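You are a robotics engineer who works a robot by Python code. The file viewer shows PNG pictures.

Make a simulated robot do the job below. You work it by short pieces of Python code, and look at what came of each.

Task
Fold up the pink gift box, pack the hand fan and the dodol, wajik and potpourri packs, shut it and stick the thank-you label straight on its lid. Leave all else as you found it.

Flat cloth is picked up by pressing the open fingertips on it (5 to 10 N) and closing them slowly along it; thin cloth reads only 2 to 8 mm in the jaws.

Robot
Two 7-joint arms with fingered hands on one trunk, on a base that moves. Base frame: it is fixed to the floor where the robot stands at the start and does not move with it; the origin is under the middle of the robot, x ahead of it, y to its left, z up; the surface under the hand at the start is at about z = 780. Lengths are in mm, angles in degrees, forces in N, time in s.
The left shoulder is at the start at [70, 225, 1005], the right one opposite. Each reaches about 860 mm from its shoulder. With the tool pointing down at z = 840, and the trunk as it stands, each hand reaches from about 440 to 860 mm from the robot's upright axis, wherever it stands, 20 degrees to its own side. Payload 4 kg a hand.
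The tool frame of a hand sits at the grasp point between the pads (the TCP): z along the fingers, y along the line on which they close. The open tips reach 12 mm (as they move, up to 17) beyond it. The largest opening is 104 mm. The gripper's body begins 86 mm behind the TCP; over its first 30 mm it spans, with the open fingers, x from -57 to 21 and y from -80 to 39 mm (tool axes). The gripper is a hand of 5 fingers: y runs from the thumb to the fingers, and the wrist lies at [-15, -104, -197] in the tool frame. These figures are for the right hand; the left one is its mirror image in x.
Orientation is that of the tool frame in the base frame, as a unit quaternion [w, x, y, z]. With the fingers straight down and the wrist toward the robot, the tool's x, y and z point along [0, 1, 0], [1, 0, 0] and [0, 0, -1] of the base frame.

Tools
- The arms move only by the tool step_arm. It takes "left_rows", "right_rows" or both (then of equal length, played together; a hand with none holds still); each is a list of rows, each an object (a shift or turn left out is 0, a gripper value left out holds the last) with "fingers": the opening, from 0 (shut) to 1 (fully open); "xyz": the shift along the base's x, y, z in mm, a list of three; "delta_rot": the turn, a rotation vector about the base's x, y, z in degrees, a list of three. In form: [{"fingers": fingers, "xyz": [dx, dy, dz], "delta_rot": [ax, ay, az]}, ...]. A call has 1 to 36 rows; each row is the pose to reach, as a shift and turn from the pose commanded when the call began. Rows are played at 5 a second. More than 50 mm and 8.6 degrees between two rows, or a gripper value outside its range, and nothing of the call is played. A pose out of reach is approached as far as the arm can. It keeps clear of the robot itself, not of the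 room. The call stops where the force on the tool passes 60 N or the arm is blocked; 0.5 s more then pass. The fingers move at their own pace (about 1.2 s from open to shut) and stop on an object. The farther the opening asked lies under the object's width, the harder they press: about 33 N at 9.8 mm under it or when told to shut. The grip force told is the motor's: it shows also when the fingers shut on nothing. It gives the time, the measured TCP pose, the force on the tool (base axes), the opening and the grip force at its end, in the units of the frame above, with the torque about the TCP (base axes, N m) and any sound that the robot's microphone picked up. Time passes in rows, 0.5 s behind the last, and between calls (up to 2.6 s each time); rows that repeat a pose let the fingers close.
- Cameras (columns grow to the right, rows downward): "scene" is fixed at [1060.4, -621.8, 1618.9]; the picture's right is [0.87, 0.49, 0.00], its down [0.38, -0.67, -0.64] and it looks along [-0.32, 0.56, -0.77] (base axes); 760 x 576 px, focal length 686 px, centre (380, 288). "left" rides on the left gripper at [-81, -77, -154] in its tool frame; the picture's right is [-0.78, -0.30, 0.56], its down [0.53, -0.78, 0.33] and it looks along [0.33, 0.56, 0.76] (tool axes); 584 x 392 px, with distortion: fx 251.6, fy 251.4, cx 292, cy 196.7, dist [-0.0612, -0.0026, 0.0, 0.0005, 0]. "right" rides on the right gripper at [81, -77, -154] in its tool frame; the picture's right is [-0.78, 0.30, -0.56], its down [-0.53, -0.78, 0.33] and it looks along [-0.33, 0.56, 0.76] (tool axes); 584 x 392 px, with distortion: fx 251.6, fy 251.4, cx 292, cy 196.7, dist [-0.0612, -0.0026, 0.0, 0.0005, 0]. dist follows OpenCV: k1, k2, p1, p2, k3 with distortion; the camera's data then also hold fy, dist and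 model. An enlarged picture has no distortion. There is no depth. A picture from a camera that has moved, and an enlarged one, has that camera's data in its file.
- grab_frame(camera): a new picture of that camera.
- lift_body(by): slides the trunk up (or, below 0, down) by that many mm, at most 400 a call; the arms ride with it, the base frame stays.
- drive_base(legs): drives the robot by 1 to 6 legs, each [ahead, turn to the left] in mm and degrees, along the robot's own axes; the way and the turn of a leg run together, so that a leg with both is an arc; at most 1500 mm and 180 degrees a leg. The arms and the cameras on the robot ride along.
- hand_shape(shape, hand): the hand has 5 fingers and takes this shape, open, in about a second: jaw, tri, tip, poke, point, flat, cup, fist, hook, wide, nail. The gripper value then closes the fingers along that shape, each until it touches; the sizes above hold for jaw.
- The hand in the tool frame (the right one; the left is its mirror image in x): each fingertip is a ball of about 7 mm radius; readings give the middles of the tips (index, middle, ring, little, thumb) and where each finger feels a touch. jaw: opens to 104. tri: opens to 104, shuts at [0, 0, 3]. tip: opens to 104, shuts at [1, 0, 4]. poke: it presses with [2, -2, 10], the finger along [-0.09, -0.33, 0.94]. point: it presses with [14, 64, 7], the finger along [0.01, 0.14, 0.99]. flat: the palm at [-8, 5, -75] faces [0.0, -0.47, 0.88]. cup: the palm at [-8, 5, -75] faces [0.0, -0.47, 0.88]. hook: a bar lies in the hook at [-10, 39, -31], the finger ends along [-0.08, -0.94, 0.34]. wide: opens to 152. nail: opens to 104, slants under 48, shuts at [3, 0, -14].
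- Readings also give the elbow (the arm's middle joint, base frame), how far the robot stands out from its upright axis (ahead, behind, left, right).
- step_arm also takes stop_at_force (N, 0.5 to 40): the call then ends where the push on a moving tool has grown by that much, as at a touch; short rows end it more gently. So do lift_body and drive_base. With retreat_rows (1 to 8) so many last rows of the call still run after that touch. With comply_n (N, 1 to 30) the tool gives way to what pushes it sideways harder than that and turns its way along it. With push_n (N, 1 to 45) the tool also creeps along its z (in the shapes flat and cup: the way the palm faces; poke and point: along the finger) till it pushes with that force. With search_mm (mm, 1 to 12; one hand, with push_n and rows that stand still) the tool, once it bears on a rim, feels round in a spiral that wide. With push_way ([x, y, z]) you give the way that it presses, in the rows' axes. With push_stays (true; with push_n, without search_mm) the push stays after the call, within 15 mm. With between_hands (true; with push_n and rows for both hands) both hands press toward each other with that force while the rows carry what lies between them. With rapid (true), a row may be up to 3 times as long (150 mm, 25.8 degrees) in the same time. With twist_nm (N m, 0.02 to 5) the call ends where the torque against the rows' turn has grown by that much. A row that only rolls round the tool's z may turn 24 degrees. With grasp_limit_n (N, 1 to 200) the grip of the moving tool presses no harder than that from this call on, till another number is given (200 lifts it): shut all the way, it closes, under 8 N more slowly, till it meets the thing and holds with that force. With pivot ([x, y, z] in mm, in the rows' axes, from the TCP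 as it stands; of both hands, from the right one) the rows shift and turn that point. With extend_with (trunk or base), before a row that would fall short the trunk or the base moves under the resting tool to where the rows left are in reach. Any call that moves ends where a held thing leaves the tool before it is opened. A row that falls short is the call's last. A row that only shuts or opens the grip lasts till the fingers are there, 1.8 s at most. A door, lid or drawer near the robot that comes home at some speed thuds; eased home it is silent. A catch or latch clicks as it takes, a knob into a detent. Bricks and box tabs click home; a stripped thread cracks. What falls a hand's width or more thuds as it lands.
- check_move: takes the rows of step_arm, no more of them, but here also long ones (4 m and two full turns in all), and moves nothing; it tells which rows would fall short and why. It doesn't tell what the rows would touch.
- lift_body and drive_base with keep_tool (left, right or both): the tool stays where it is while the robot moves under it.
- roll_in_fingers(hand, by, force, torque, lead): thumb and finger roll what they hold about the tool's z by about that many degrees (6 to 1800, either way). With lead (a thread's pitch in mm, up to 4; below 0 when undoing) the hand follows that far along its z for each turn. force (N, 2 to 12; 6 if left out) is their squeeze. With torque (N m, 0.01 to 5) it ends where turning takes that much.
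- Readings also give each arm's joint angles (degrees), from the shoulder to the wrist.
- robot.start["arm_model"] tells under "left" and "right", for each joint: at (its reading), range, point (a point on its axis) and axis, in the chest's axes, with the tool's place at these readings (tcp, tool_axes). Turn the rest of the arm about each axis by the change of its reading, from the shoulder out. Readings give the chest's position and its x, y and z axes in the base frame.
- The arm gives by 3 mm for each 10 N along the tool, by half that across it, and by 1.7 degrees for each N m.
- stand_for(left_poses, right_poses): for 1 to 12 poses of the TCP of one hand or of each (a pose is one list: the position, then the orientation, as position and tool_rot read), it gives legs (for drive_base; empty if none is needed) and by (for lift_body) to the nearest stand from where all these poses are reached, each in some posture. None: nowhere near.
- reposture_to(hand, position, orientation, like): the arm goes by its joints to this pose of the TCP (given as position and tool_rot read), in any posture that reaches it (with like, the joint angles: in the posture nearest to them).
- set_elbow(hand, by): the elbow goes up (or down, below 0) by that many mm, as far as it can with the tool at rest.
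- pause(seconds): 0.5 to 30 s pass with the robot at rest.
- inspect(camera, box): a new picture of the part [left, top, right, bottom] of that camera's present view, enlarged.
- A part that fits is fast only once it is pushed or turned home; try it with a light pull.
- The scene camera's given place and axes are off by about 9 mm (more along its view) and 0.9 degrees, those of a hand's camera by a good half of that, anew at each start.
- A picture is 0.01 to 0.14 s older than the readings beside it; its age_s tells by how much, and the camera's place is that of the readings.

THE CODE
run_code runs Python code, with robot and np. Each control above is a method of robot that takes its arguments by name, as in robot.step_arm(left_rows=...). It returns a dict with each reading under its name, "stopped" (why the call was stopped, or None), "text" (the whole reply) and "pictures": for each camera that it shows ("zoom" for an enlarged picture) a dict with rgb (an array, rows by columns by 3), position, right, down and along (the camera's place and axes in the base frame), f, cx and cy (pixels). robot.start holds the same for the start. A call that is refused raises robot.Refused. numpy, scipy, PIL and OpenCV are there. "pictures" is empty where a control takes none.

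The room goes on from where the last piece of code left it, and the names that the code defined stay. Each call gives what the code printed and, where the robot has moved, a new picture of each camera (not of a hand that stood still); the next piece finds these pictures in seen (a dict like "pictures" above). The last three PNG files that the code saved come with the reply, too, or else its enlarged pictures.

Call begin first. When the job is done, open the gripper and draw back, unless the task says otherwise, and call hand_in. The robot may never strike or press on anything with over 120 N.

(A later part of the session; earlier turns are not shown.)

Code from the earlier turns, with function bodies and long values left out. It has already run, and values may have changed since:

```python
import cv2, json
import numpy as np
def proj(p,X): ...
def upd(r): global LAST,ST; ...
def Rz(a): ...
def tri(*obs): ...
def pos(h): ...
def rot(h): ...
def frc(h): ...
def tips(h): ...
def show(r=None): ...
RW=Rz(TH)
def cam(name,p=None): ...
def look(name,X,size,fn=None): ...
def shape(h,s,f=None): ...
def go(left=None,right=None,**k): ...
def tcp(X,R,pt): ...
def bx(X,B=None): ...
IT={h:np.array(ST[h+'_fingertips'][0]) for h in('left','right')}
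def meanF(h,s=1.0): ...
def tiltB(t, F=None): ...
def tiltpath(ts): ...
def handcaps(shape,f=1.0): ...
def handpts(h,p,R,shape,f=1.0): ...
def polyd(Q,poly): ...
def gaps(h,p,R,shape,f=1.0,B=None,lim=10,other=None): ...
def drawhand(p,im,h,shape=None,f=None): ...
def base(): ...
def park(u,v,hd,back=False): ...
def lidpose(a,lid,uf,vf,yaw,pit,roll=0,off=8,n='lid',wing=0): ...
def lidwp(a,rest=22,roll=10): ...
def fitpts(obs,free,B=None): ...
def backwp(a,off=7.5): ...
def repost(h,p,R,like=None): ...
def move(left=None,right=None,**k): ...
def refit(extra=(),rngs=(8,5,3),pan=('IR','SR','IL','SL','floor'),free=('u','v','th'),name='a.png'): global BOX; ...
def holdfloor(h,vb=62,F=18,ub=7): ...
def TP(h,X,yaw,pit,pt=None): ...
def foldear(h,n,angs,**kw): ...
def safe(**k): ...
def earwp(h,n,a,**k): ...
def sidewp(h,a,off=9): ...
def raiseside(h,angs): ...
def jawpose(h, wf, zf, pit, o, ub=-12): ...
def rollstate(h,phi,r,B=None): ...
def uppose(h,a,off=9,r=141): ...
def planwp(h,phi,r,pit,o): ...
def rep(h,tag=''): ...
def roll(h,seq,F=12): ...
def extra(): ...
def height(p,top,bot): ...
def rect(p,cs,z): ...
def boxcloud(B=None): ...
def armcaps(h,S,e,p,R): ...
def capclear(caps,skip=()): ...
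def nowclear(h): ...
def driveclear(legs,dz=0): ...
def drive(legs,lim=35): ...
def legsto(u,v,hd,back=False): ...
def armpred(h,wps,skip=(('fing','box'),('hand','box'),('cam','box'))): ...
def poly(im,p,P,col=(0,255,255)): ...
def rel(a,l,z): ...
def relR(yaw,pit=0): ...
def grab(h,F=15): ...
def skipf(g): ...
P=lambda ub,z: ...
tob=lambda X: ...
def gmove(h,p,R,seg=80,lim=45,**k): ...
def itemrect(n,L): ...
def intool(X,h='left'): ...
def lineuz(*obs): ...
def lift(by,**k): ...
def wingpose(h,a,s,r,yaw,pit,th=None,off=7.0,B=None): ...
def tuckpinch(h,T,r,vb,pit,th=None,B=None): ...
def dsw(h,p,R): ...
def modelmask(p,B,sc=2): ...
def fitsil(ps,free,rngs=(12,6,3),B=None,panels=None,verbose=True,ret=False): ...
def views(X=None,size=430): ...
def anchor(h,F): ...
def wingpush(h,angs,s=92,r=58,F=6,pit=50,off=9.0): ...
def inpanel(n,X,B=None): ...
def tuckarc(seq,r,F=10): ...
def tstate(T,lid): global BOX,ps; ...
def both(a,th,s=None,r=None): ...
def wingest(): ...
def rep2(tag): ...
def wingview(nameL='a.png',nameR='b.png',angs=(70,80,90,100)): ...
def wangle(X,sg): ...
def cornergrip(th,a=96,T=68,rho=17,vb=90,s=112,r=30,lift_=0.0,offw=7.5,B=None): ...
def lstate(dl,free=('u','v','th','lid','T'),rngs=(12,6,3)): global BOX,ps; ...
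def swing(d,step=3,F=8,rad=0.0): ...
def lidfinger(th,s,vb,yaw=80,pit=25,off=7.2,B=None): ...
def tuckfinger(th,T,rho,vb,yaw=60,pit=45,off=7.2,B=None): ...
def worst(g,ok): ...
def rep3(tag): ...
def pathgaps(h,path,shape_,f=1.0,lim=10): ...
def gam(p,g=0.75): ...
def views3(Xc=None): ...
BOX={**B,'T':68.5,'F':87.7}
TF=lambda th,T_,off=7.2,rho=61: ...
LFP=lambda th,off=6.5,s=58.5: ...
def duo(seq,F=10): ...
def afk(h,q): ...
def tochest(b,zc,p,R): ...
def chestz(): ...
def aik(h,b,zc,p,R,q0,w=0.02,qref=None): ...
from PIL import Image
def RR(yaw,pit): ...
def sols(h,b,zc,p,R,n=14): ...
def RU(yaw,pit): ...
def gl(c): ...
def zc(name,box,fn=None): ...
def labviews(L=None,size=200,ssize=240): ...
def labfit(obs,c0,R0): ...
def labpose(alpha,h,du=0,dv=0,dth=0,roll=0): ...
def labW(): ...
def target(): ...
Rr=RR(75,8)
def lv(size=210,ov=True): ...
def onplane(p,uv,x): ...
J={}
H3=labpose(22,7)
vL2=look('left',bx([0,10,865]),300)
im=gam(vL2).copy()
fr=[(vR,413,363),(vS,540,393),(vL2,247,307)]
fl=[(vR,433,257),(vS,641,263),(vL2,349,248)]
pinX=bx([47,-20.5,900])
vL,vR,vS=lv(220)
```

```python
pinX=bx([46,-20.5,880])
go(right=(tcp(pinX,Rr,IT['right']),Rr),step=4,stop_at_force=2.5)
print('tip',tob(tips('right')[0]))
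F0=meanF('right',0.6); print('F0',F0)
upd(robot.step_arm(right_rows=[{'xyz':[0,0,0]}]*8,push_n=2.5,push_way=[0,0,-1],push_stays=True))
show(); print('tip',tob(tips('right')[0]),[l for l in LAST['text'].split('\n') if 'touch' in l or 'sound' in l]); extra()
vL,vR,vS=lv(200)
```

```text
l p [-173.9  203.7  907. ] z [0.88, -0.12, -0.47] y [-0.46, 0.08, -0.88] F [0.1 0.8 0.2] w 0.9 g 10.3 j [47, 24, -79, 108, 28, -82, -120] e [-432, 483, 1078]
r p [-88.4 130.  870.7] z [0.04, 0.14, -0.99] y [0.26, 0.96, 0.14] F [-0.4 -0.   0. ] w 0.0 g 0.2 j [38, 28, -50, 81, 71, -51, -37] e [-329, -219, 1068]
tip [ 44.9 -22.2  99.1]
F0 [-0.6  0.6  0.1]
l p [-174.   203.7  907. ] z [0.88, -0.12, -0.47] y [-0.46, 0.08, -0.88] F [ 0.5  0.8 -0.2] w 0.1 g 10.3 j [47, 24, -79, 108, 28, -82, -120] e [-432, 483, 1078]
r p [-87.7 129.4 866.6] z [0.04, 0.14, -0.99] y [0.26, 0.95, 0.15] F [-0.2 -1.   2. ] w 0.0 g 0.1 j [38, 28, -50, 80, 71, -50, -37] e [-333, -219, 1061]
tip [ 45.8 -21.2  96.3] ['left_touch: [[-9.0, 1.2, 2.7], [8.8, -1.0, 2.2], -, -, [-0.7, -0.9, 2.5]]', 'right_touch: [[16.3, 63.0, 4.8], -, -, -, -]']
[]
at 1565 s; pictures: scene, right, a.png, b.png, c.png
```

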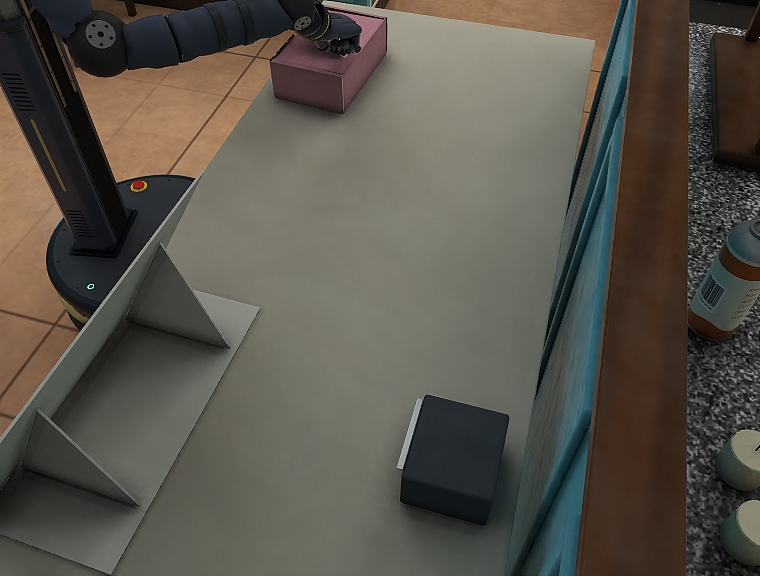

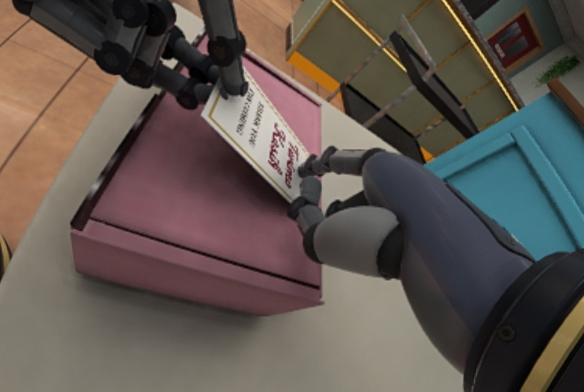

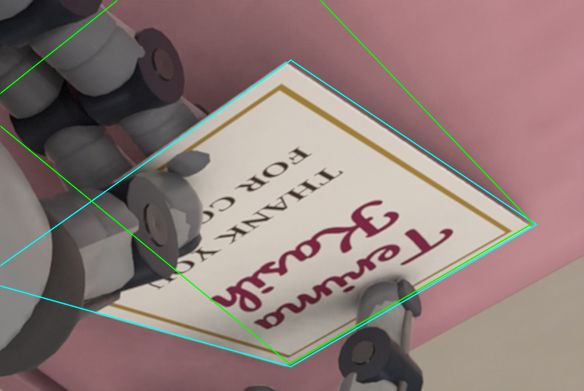

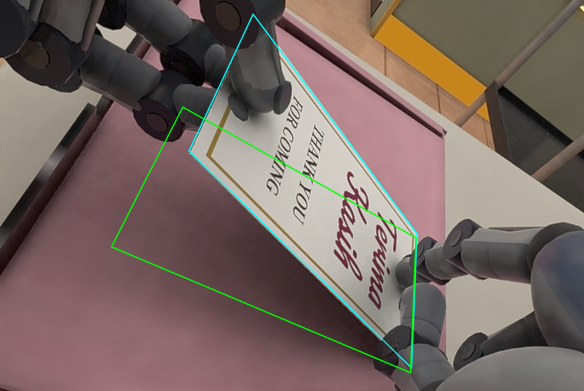

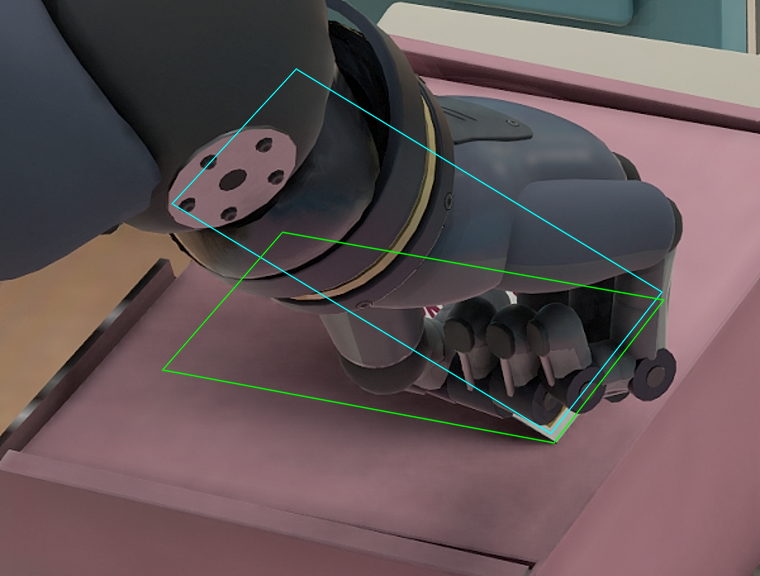

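```python
GUARD=-100
move(left=(pos('left'),rot('left'),0.075),hold=3)
print('tip',tob(tips('right')[0]),[l for l in LAST['text'].split('\n') if 'touch' in l or 'sound' in l]); extra()
back=Rz(BOX['th']).apply([-1,0,0])
def lv2(size=210):
    X=bx([-5,-20,880])
    o=[look('left',X,size),look('right',X,size),look('scene',X,size)]
    for p_,fn in zip(o,('a.png','b.png','c.png')):
        im=gam(p_).copy(); poly(im,p_,target(),(0,255,0)); Image.fromarray(im).save(fn)
    return o
vL,vR,vS=lv2()
```

```text
l p [-174.1  202.7  906.1] z [0.88, -0.12, -0.47] y [-0.46, 0.08, -0.88] F [ 0.5 -0.8 -0.2] w 5.6 g 0.1 j [47, 24, -79, 108, 28, -82, -120] e [-432, 483, 1078]
r p [-87.3 129.4 867. ] z [0.03, 0.14, -0.99] y [0.25, 0.96, 0.14] F [ 1.7 -0.4  3. ] w 0.0 g 0.0 j [38, 28, -50, 80, 71, -51, -38] e [-329, -219, 1067]
tip [ 46.2 -22.3  96.1] ['right_touch: [[15.6, 63.0, 5.1], -, -, -, -]']
[]
at 1567 s; pictures: scene, left, a.png, b.png, c.png
```

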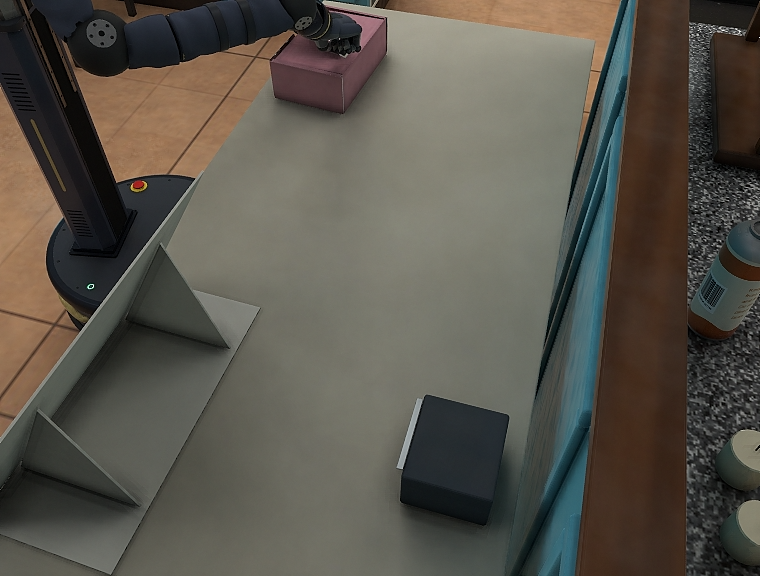

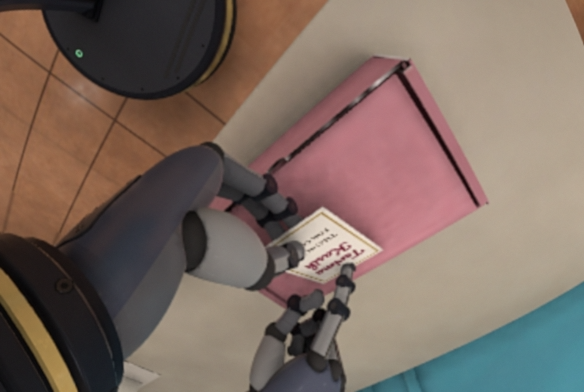

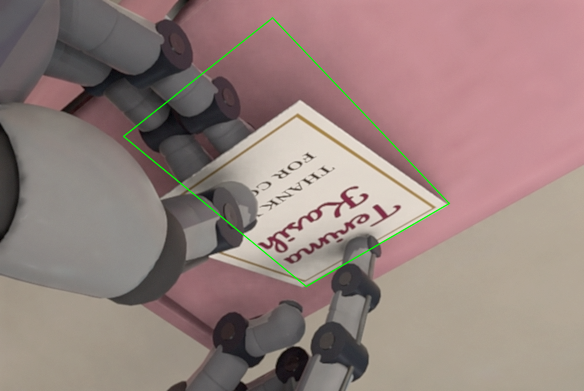

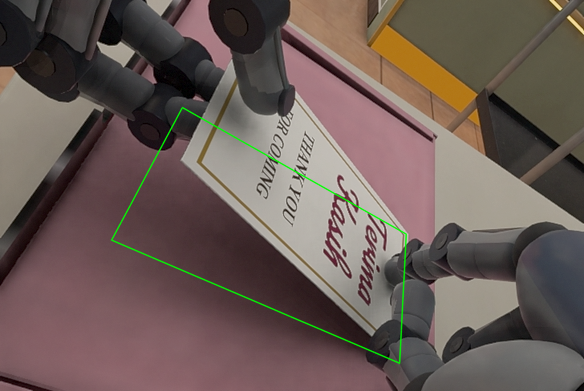

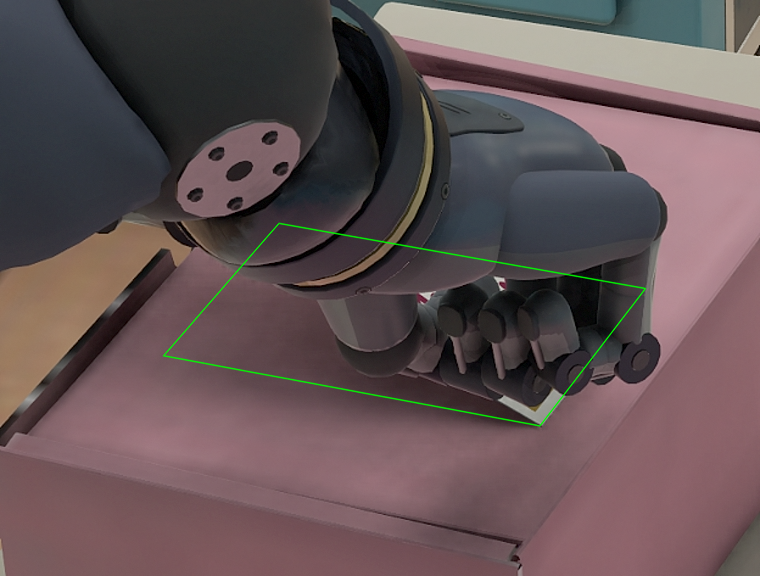

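```python
move(left=(pos('left')+back*36,rot('left')),step=2.0)
print('tip',tob(tips('right')[0]),[l for l in LAST['text'].split('\n') if 'touch' in l or 'sound' in l]); extra()
vL,vR,vS=lv2()
```

```text
l p [-209.9  206.9  906.8] z [0.88, -0.11, -0.46] y [-0.46, 0.08, -0.89] F [ 0.  -0.3 -0.5] w 6.2 g 0.1 j [44, 27, -80, 115, 25, -84, -116] e [-449, 498, 1078]
r p [-88.  128.7 861.6] z [0.03, 0.13, -0.99] y [0.25, 0.96, 0.14] F [ 0.1 -1.9  1.5] w 0.0 g 0.1 j [38, 28, -50, 79, 71, -51, -38] e [-329, -216, 1062]
tip [ 45.4 -22.9  90.1] ['right_touch: [[14.4, 62.5, 4.9], -, -, -, -]']
[]
at 1571 s; pictures: scene, right, left, a.png, b.png, c.png
```

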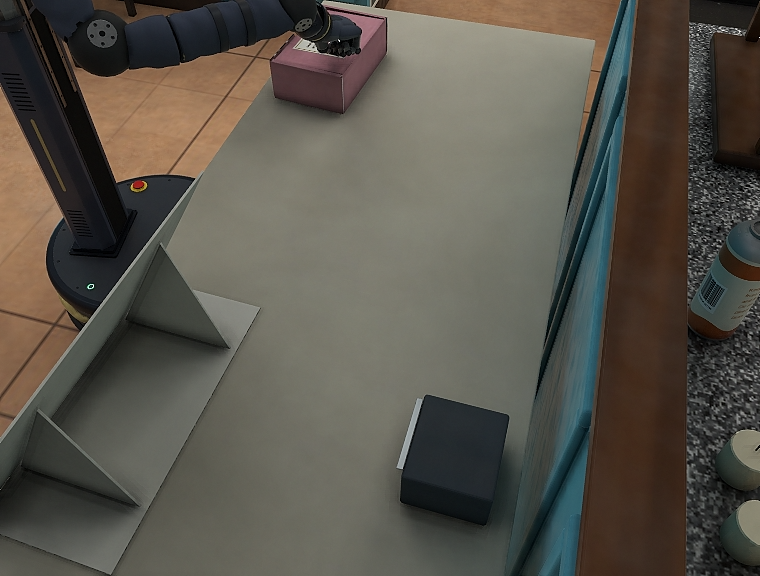

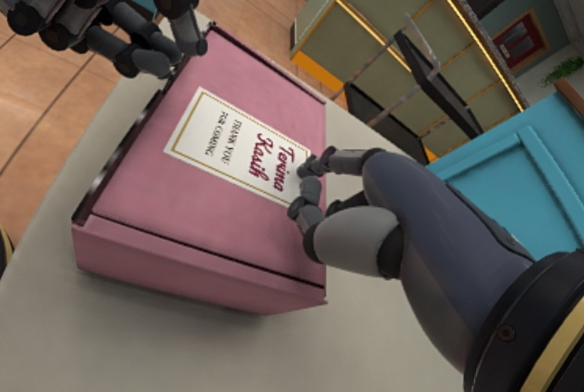

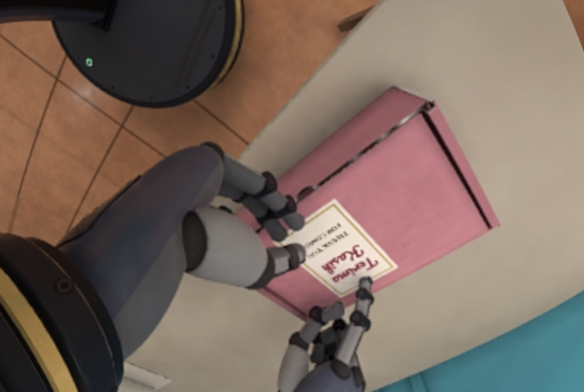

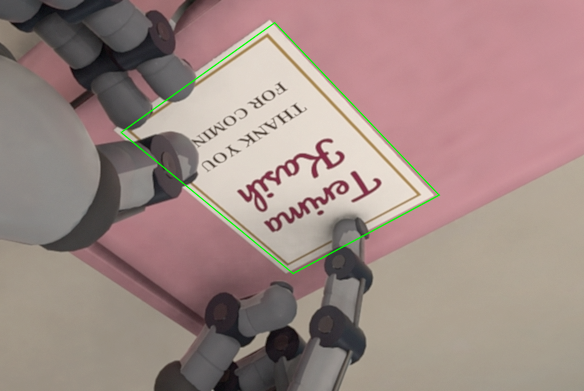

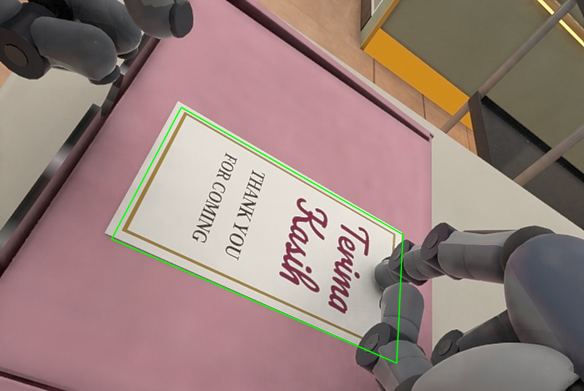

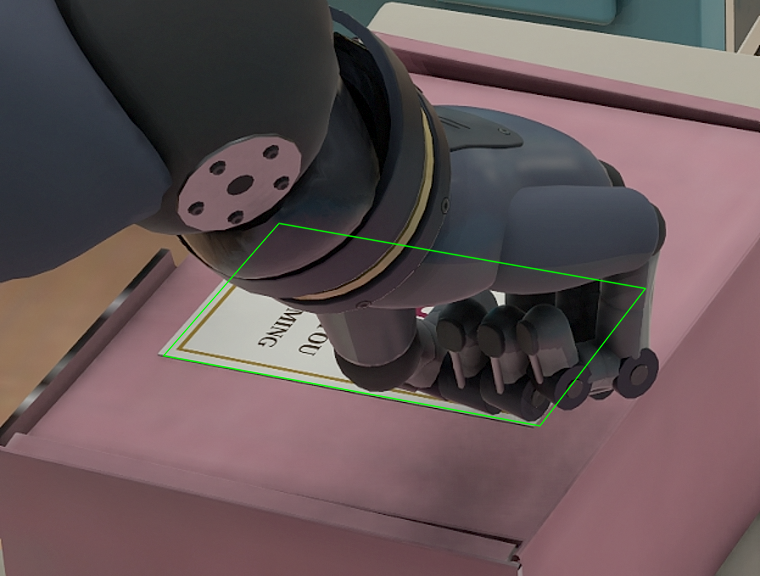

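```python
GUARD=20
move(left=(pos('left')+[0,0,45],rot('left')),step=10,quiet=True)
LP=(np.array([-215,285,975.]),rot('left')); print(dsw('left',*LP))
move(left=LP,step=15,quiet=True)
def snd(): return [l for l in LAST['text'].split('\n') if 'right_touch' in l or 'sound' in l or 'click' in l]
def pushhere(F,n=8):
    upd(robot.step_arm(right_rows=[{'xyz':[0,0,0]}]*n,push_n=F,push_way=[0,0,-1]))
    print('push',F,'tip',tob(tips('right')[0]),'F',np.round(frc('right'),1),snd(),LAST.get('stopped')); extra()
def pressat(a,b_,F,n=9):
    t=tips('right')[0]
    if t[2]<880: move(right=(pos('right')+[0,0,882-t[2]],rot('right')),step=5,quiet=True)
    move(right=(tcp(bx([a,b_,882]),Rr,IT['right']),Rr),step=15,quiet=True)
    move(right=(tcp(bx([a,b_,873+a*0.03]),Rr,IT['right']),Rr),step=4,quiet=True)
    pushhere(F,n)
pushhere(6)
pressat(0,-20.5,5)
vL,vR,vS=lv2(260)
```

```text
323.0543548141613
push 6 tip [ 46.9 -21.3  91.1] F [ 0.2 -1.7  5.9] ['right_touch: [[13.8, 62.0, 5.2], -, -, -, -]'] None
[]
push 5 tip [  0.1 -21.3  88.8] F [ 0.3 -1.   4.9] ['right_touch: [[13.4, 62.2, 3.9], -, -, -, -]'] None
[]
at 1581 s; pictures: scene, right, left, a.png, b.png, c.png
```

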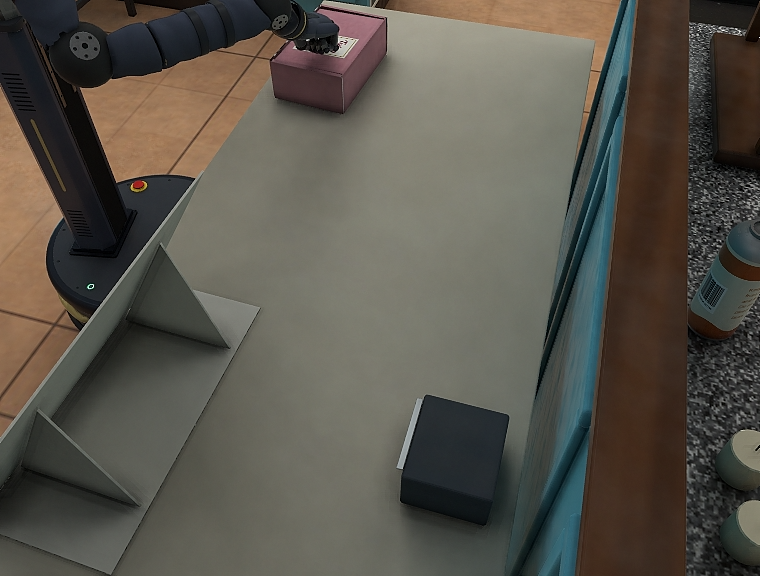

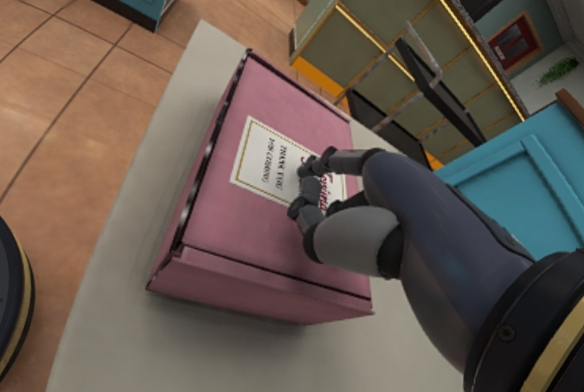

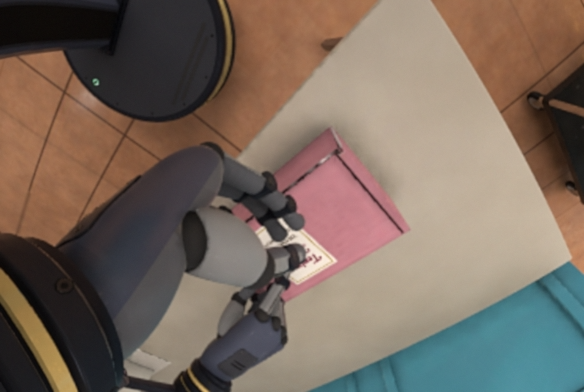

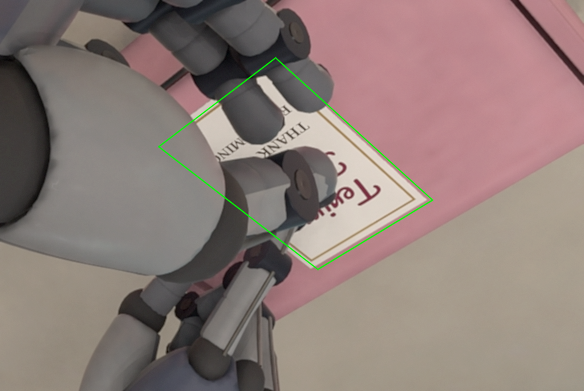

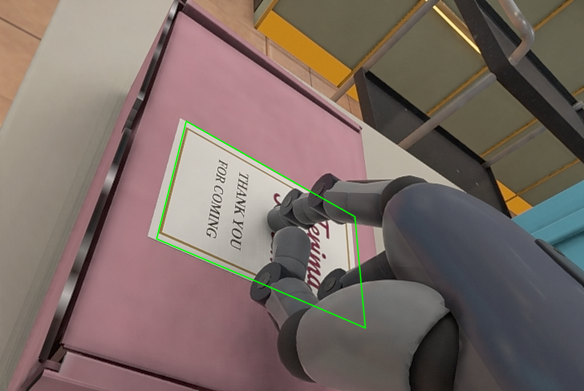

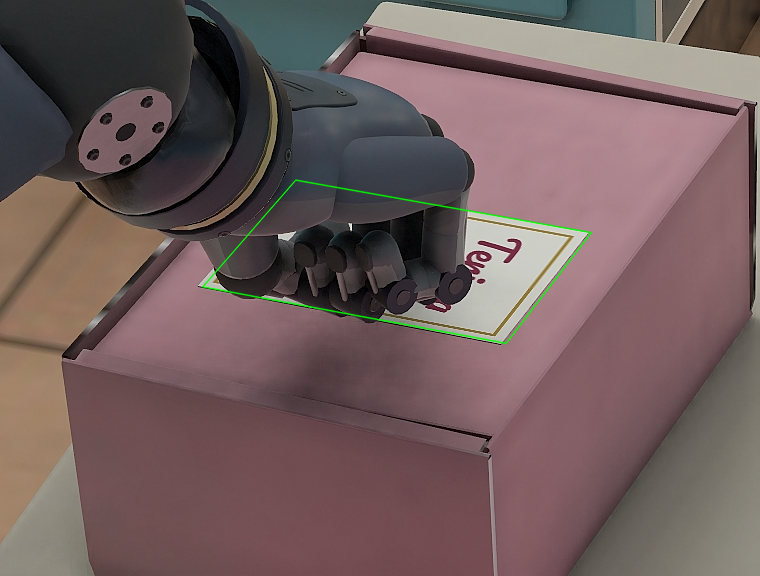

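```python
move(left=(np.array([-200,360,1000.]),rot('left')),step=15,quiet=True)
pushhere(11,12)
for a,b_ in [(-45,0),(-45,-27),(0,-27),(45,-27),(45,27),(0,27),(-45,27),(-22,0),(22,0)]:
    pressat(a,b_-20.5,7,9)
    if tob(tips('right')[0])[2]<82: print('lid gives'); break
move(right=(pos('right')+[0,0,25],rot('right')),step=6,quiet=True)
gmove('right',tcp(bx([75,-90,960]),Rr,IT['right']),Rr)
vL,vR,vS=lv2(280)
```

```text
push 11 tip [ -0.2 -21.5  87.3] F [ 0.1 -0.9 10.2] ['right_touch: [[14.0, 63.5, 3.3], -, -, -, -]'] None
[]
push 7 tip [-42.  -22.5  87.9] F [-0.6 -2.1  6.4] ['right_touch: [[12.9, 63.1, 4.0], -, -, -, -]'] None
[]
push 7 tip [-44.9 -48.4  87.1] F [ 0.1 -1.5  6.4] ['right_touch: [[14.5, 63.3, 3.9], -, -, -, -]'] None
[]
push 7 tip [  1.  -47.9  89.1] F [-1.2 -2.4  7.3] ['right_touch: [[14.2, 63.3, 3.0], -, -, -, -]'] None
[]
push 7 tip [ 45.5 -47.1  90. ] F [-0.  -1.4  6.5] ['right_touch: [[14.4, 63.5, 4.3], -, -, -, -]'] None
[]
push 7 tip [44.7  3.3 89.9] F [-0.4 -2.1  6.3] ['right_touch: [[13.9, 63.3, 3.7], -, -, -, -]'] None
[]
push 7 tip [-0.5  6.5 87.8] F [-0.5 -1.4  6.9] ['right_touch: [[13.7, 62.6, 4.5], -, -, -, -]'] None
[]
push 7 tip [-42.5   5.8  86.7] F [-0.2 -3.5  6.5] ['right_touch: [[13.6, 62.5, 4.5], -, -, -, -]'] None
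[]
push 7 tip [-22.  -19.7  87.9] F [ 0.1 -0.5  6. ] ['right_touch: [[14.1, 62.6, 3.4], -, -, -, -]'] None
[]
push 7 tip [ 24.7 -20.8  89.2] F [-0.2 -0.5  4. ] ['right_touch: [[13.3, 63.4, 4.0], -, -, -, -]'] None
[]
{'card': (220, 'ua'), 'box': (60, 'fing'), 'disp': (560, 'fa')} [-324. -268. 1101.]
at 1638 s; pictures: scene, right, left, a.png, b.png, c.png
```

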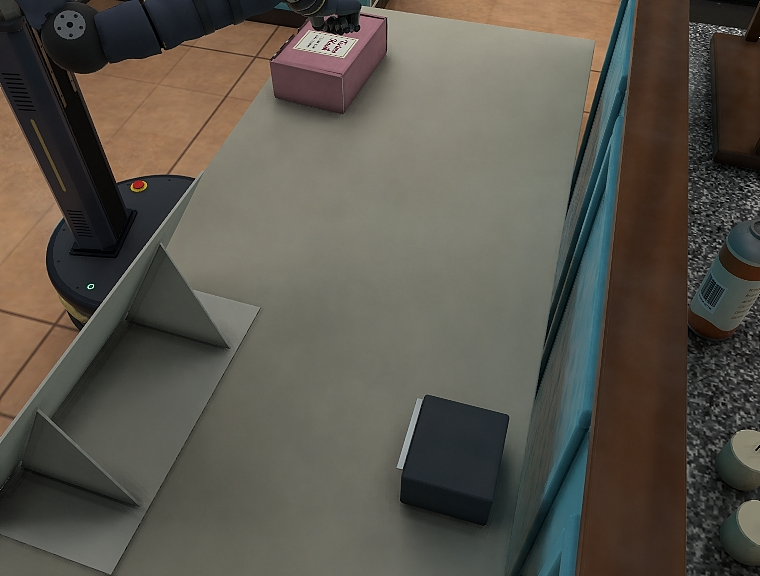

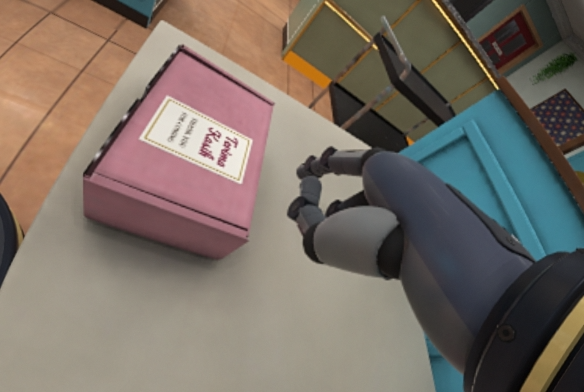

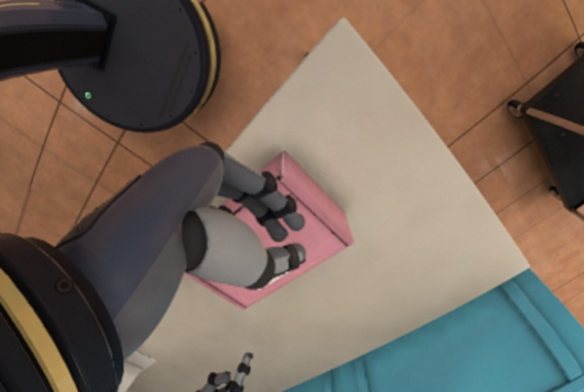

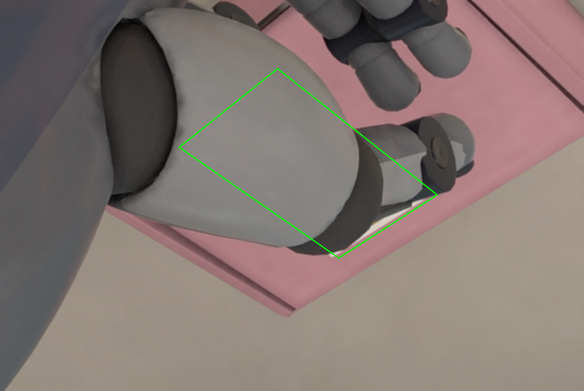

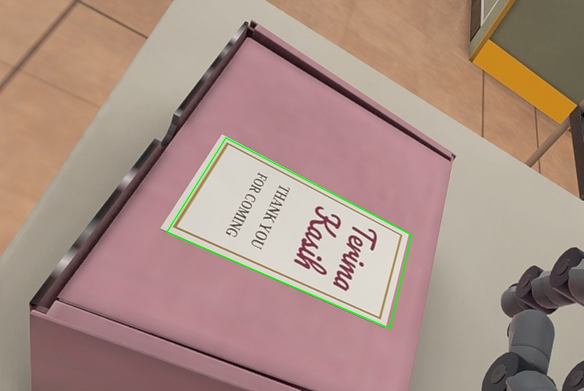

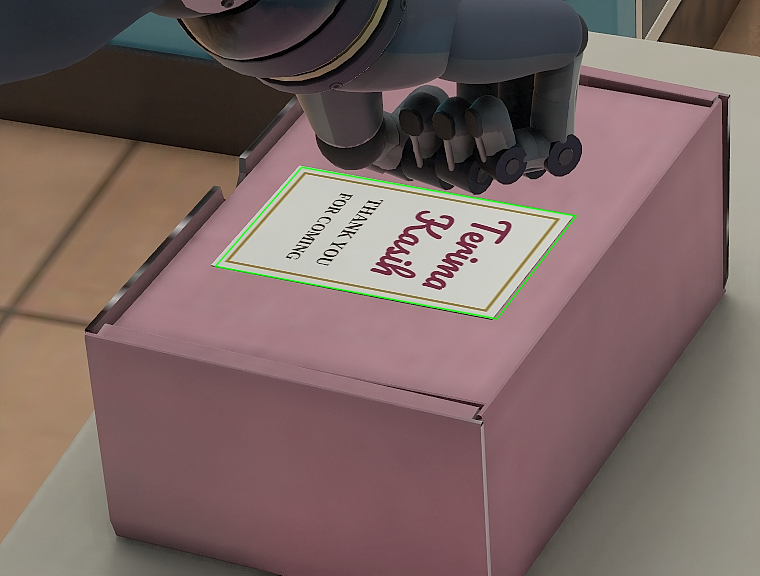

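```python
BX=[240,0,400,121]
s0=zc('scene',BX)
gmove('right',tcp(bx([-10,-20.5,890]),Rr,IT['right']),Rr)
pressat(-10,-20.5,3,9)
fw=RW.apply(Rz(BOX['th']).apply([1,0,0]))
for k in range(2):
    upd(robot.step_arm(right_rows=[{'xyz':(fw*1.0*(i+1)).tolist()} for i in range(5)],push_n=3,push_way=[0,0,-1]))
    print('tip',tob(tips('right')[0]),'F',np.round(frc('right'),1),snd())
move(right=(pos('right')+[0,0,25],rot('right')),step=6,quiet=True)
gmove('right',tcp(bx([75,-90,960]),Rr,IT['right']),Rr)
s1=zc('scene',BX)
Image.fromarray(gam(s0)).save('a.png'); Image.fromarray(gam(s1)).save('b.png')
Image.fromarray(np.clip(128+2*(s1['rgb'].astype(int)-s0['rgb'].astype(int)),0,255).astype('uint8')).save('c.png')
```

```text
{'card': (237, 'ua'), 'box': (-17, 'fing'), 'disp': (608, 'ua')} [-355. -244. 1056.]
push 3 tip [-10.1 -20.4  89.3] F [ 0.3 -0.3  2.7] ['right_touch: [[14.1, 62.3, 4.9], -, -, -, -]'] None
[]
tip [ -7.3 -20.2  90.2] F [-1.2  0.1  3.6] ['right_touch: [[13.6, 61.8, 5.0], -, -, -, -]']
tip [ -0.1 -21.   89.7] F [-1.5  0.2  3.4] ['right_touch: [[12.5, 61.2, 6.5], -, -, -, -]']
{'card': (221, 'ua'), 'box': (60, 'fing'), 'disp': (562, 'fa')} [-324. -267. 1099.]
at 1652 s; pictures: scene, right, a.png, b.png, c.png
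```

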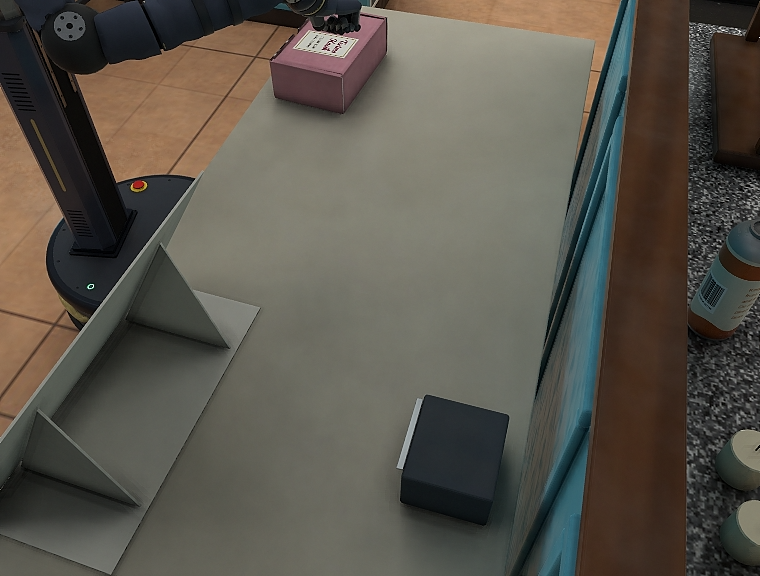

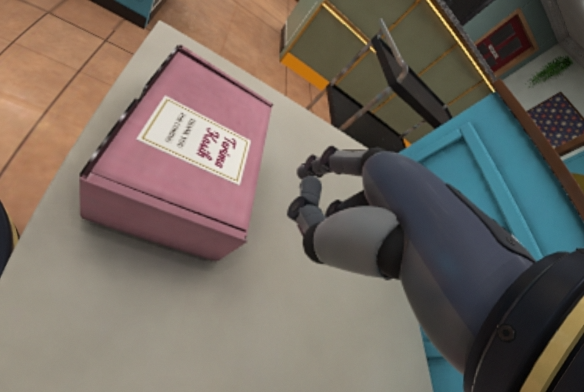

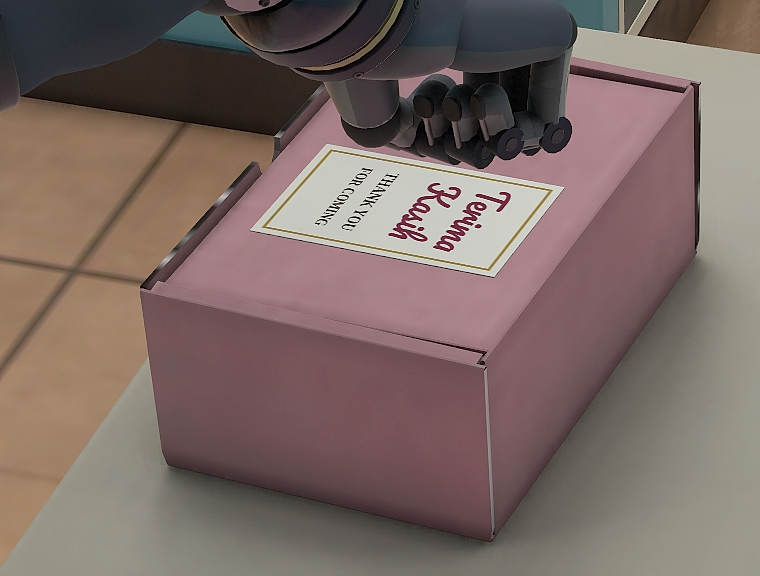

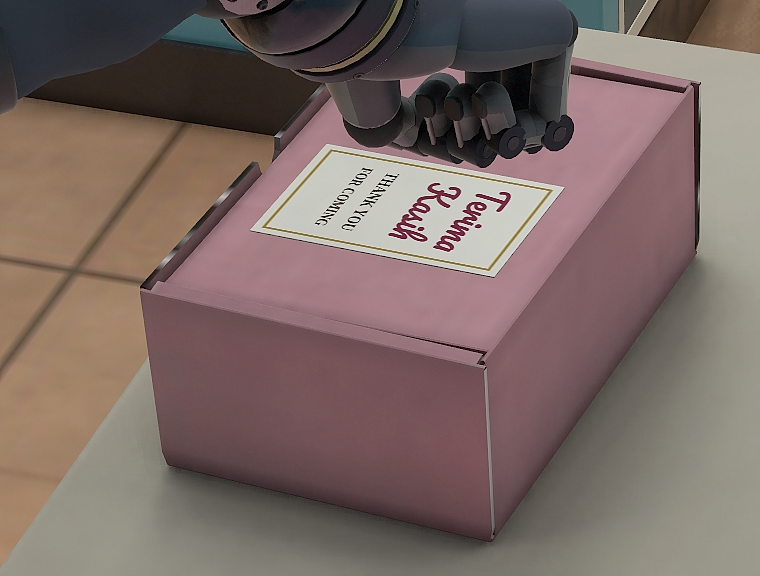

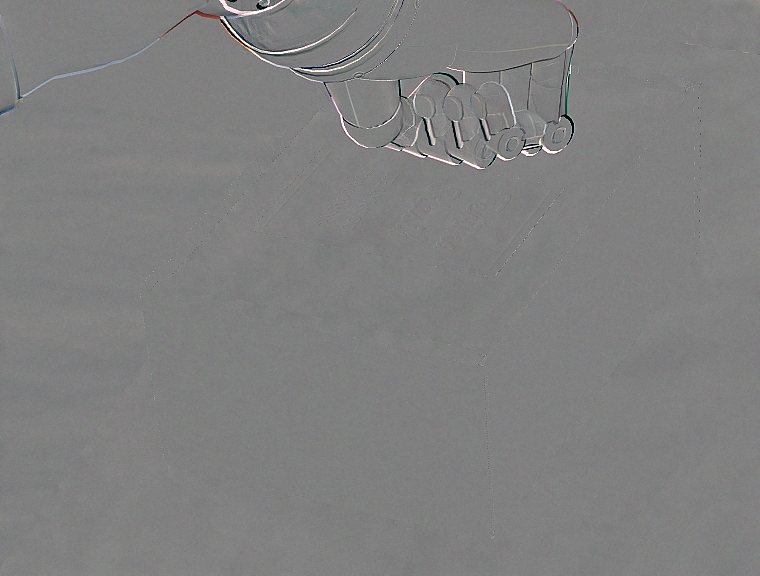

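```python
gmove('right',pos('right')+[-40,-40,70],rot('right'))
lift(110)
shape('right','jaw',1.0); shape('left','jaw',1.0)
drive([[-170,0]])
upd(robot.pause(seconds=5)); show(); extra()
s2=zc('scene',BX); Image.fromarray(gam(s2)).save('a.png')
# top view of the lid, rectified from the scene camera
aa,bb=np.meshgrid(np.arange(90,-90,-0.3),np.arange(135,-135,-0.3),indexing='ij')
Pw=np.array([BOX['u'],BOX['v'],0])+Rz(BOX['th']).apply(np.c_[aa.ravel(),bb.ravel(),863+aa.ravel()*0.03])
uv=proj(s2,Pw).reshape(*aa.shape,2).astype('float32')
top=cv2.remap(gam(s2),uv[...,0],uv[...,1],cv2.INTER_LINEAR); Image.fromarray(top).save('b.png')
m=((top.min(2)>150)&(np.abs(top[...,0].astype(int)-top[...,1])<14)).astype('uint8'); m[:60]=0;m[-60:]=0;m[:,:100]=0;m[:,-100:]=0
cs,_=cv2.findContours(m,cv2.RETR_EXTERNAL,cv2.CHAIN_APPROX_NONE); r_=cv2.minAreaRect(max(cs,key=cv2.contourArea))
print('label centre u,v',round(90-r_[0][1]*.3,1),round(135-r_[0][0]*.3,1),'size',np.round(np.array(r_[1])*.3,1),'angle',round(r_[2],2))
st=robot.start['pictures']['scene']['rgb']; now=cam('scene')['rgb']
Image.fromarray(np.hstack([st,now])).save('c.png')
```

```text
{'card': (227, 'ua'), 'box': (142, 'fing'), 'disp': (582, 'fa')} [-344. -319. 1127.]
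shoulder z 1400.0 
{'card': (304, 'rfa'), 'box': (205, 'lfing'), 'disp': (653, 'rfing')} (array([-826.,   56.]), np.float64(11.3))
base [-821.7   59.3   11.1] 
l p [-364.3  329.8 1109.7] z [0.88, -0.12, -0.46] y [-0.46, 0.08, -0.89] F [-0.9 -0.4 -0.6] w 103.7 g 0.0 j [51, 53, -66, 126, 47, -79, -132] e [-682, 572, 1269]
r p [-266.2  -14.1 1132.3] z [0.04, 0.14, -0.99] y [0.26, 0.96, 0.14] F [ 0.1 -0.1 -0.1] w 101.5 g 0.1 j [42, 49, -39, 102, 84, -65, -30] e [-509, -351, 1238]
[]
label centre u,v -1.7 -20.0 size [ 75.8 113.8] angle 0.42
at 1668 s; pictures: scene, right, left, a.png, b.png, c.png
```

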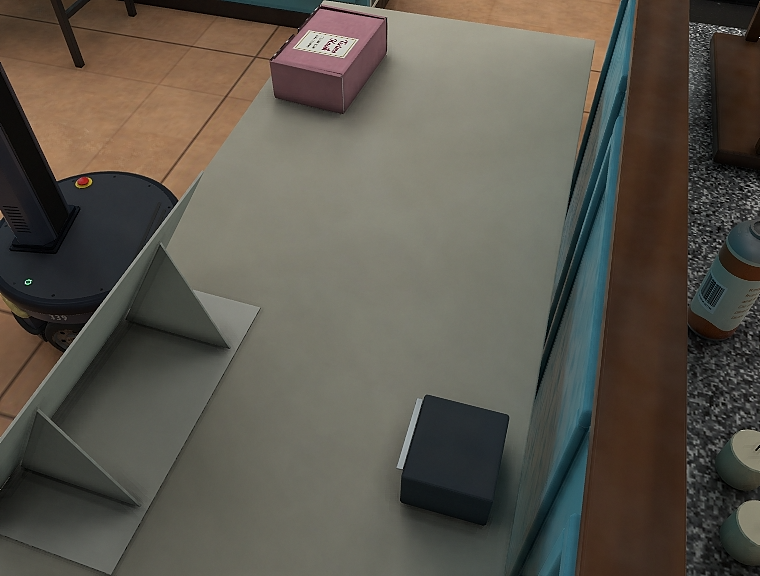

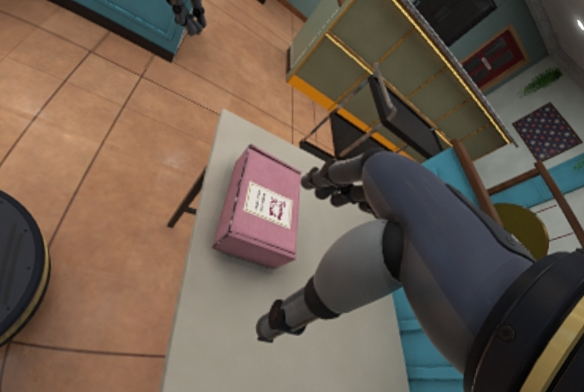

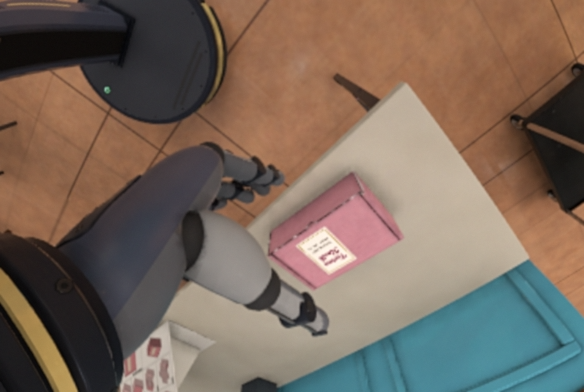

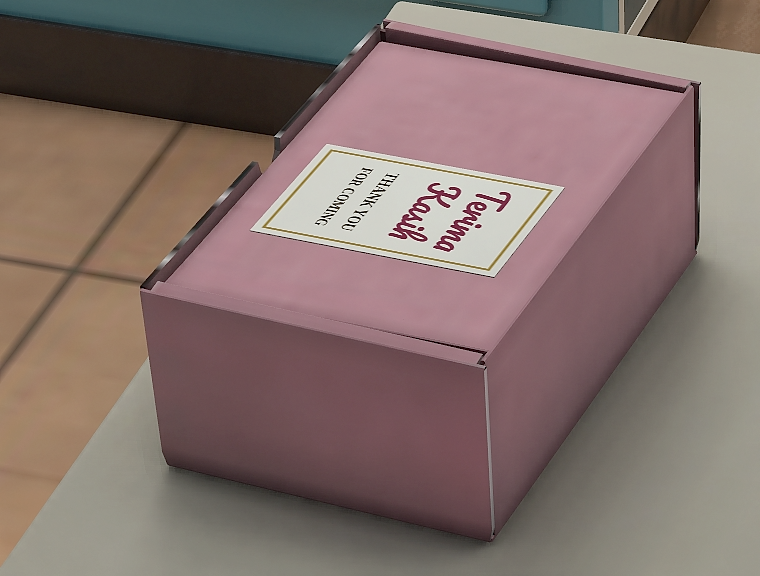

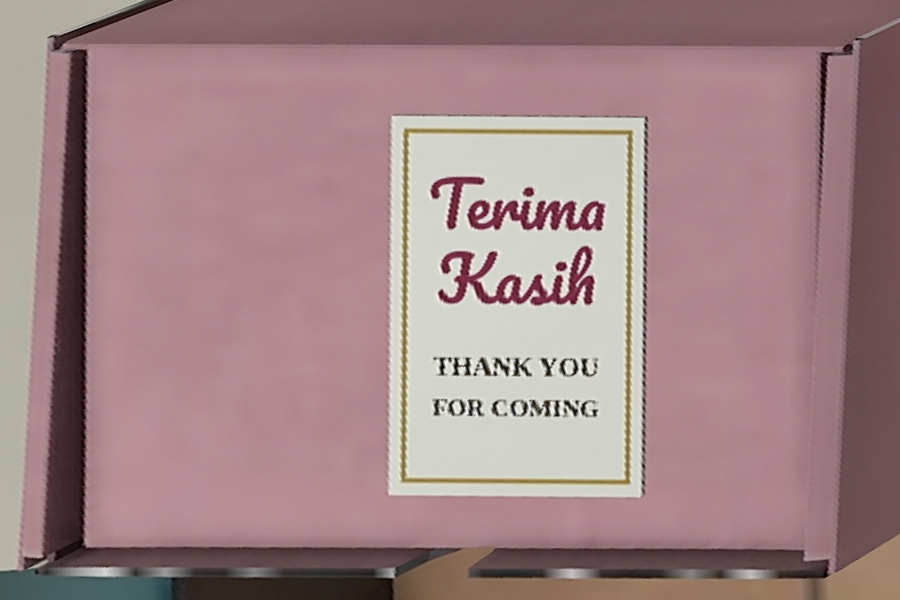

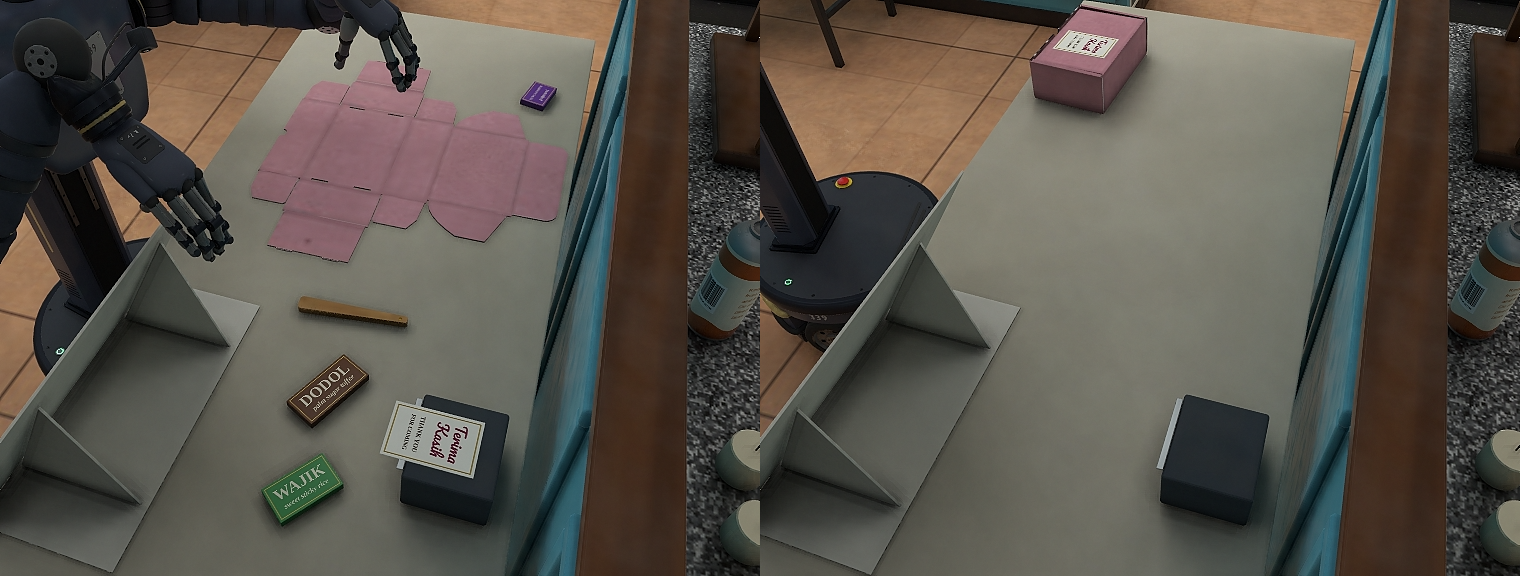

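Request:
hand_in()

```text
Handed in.
```

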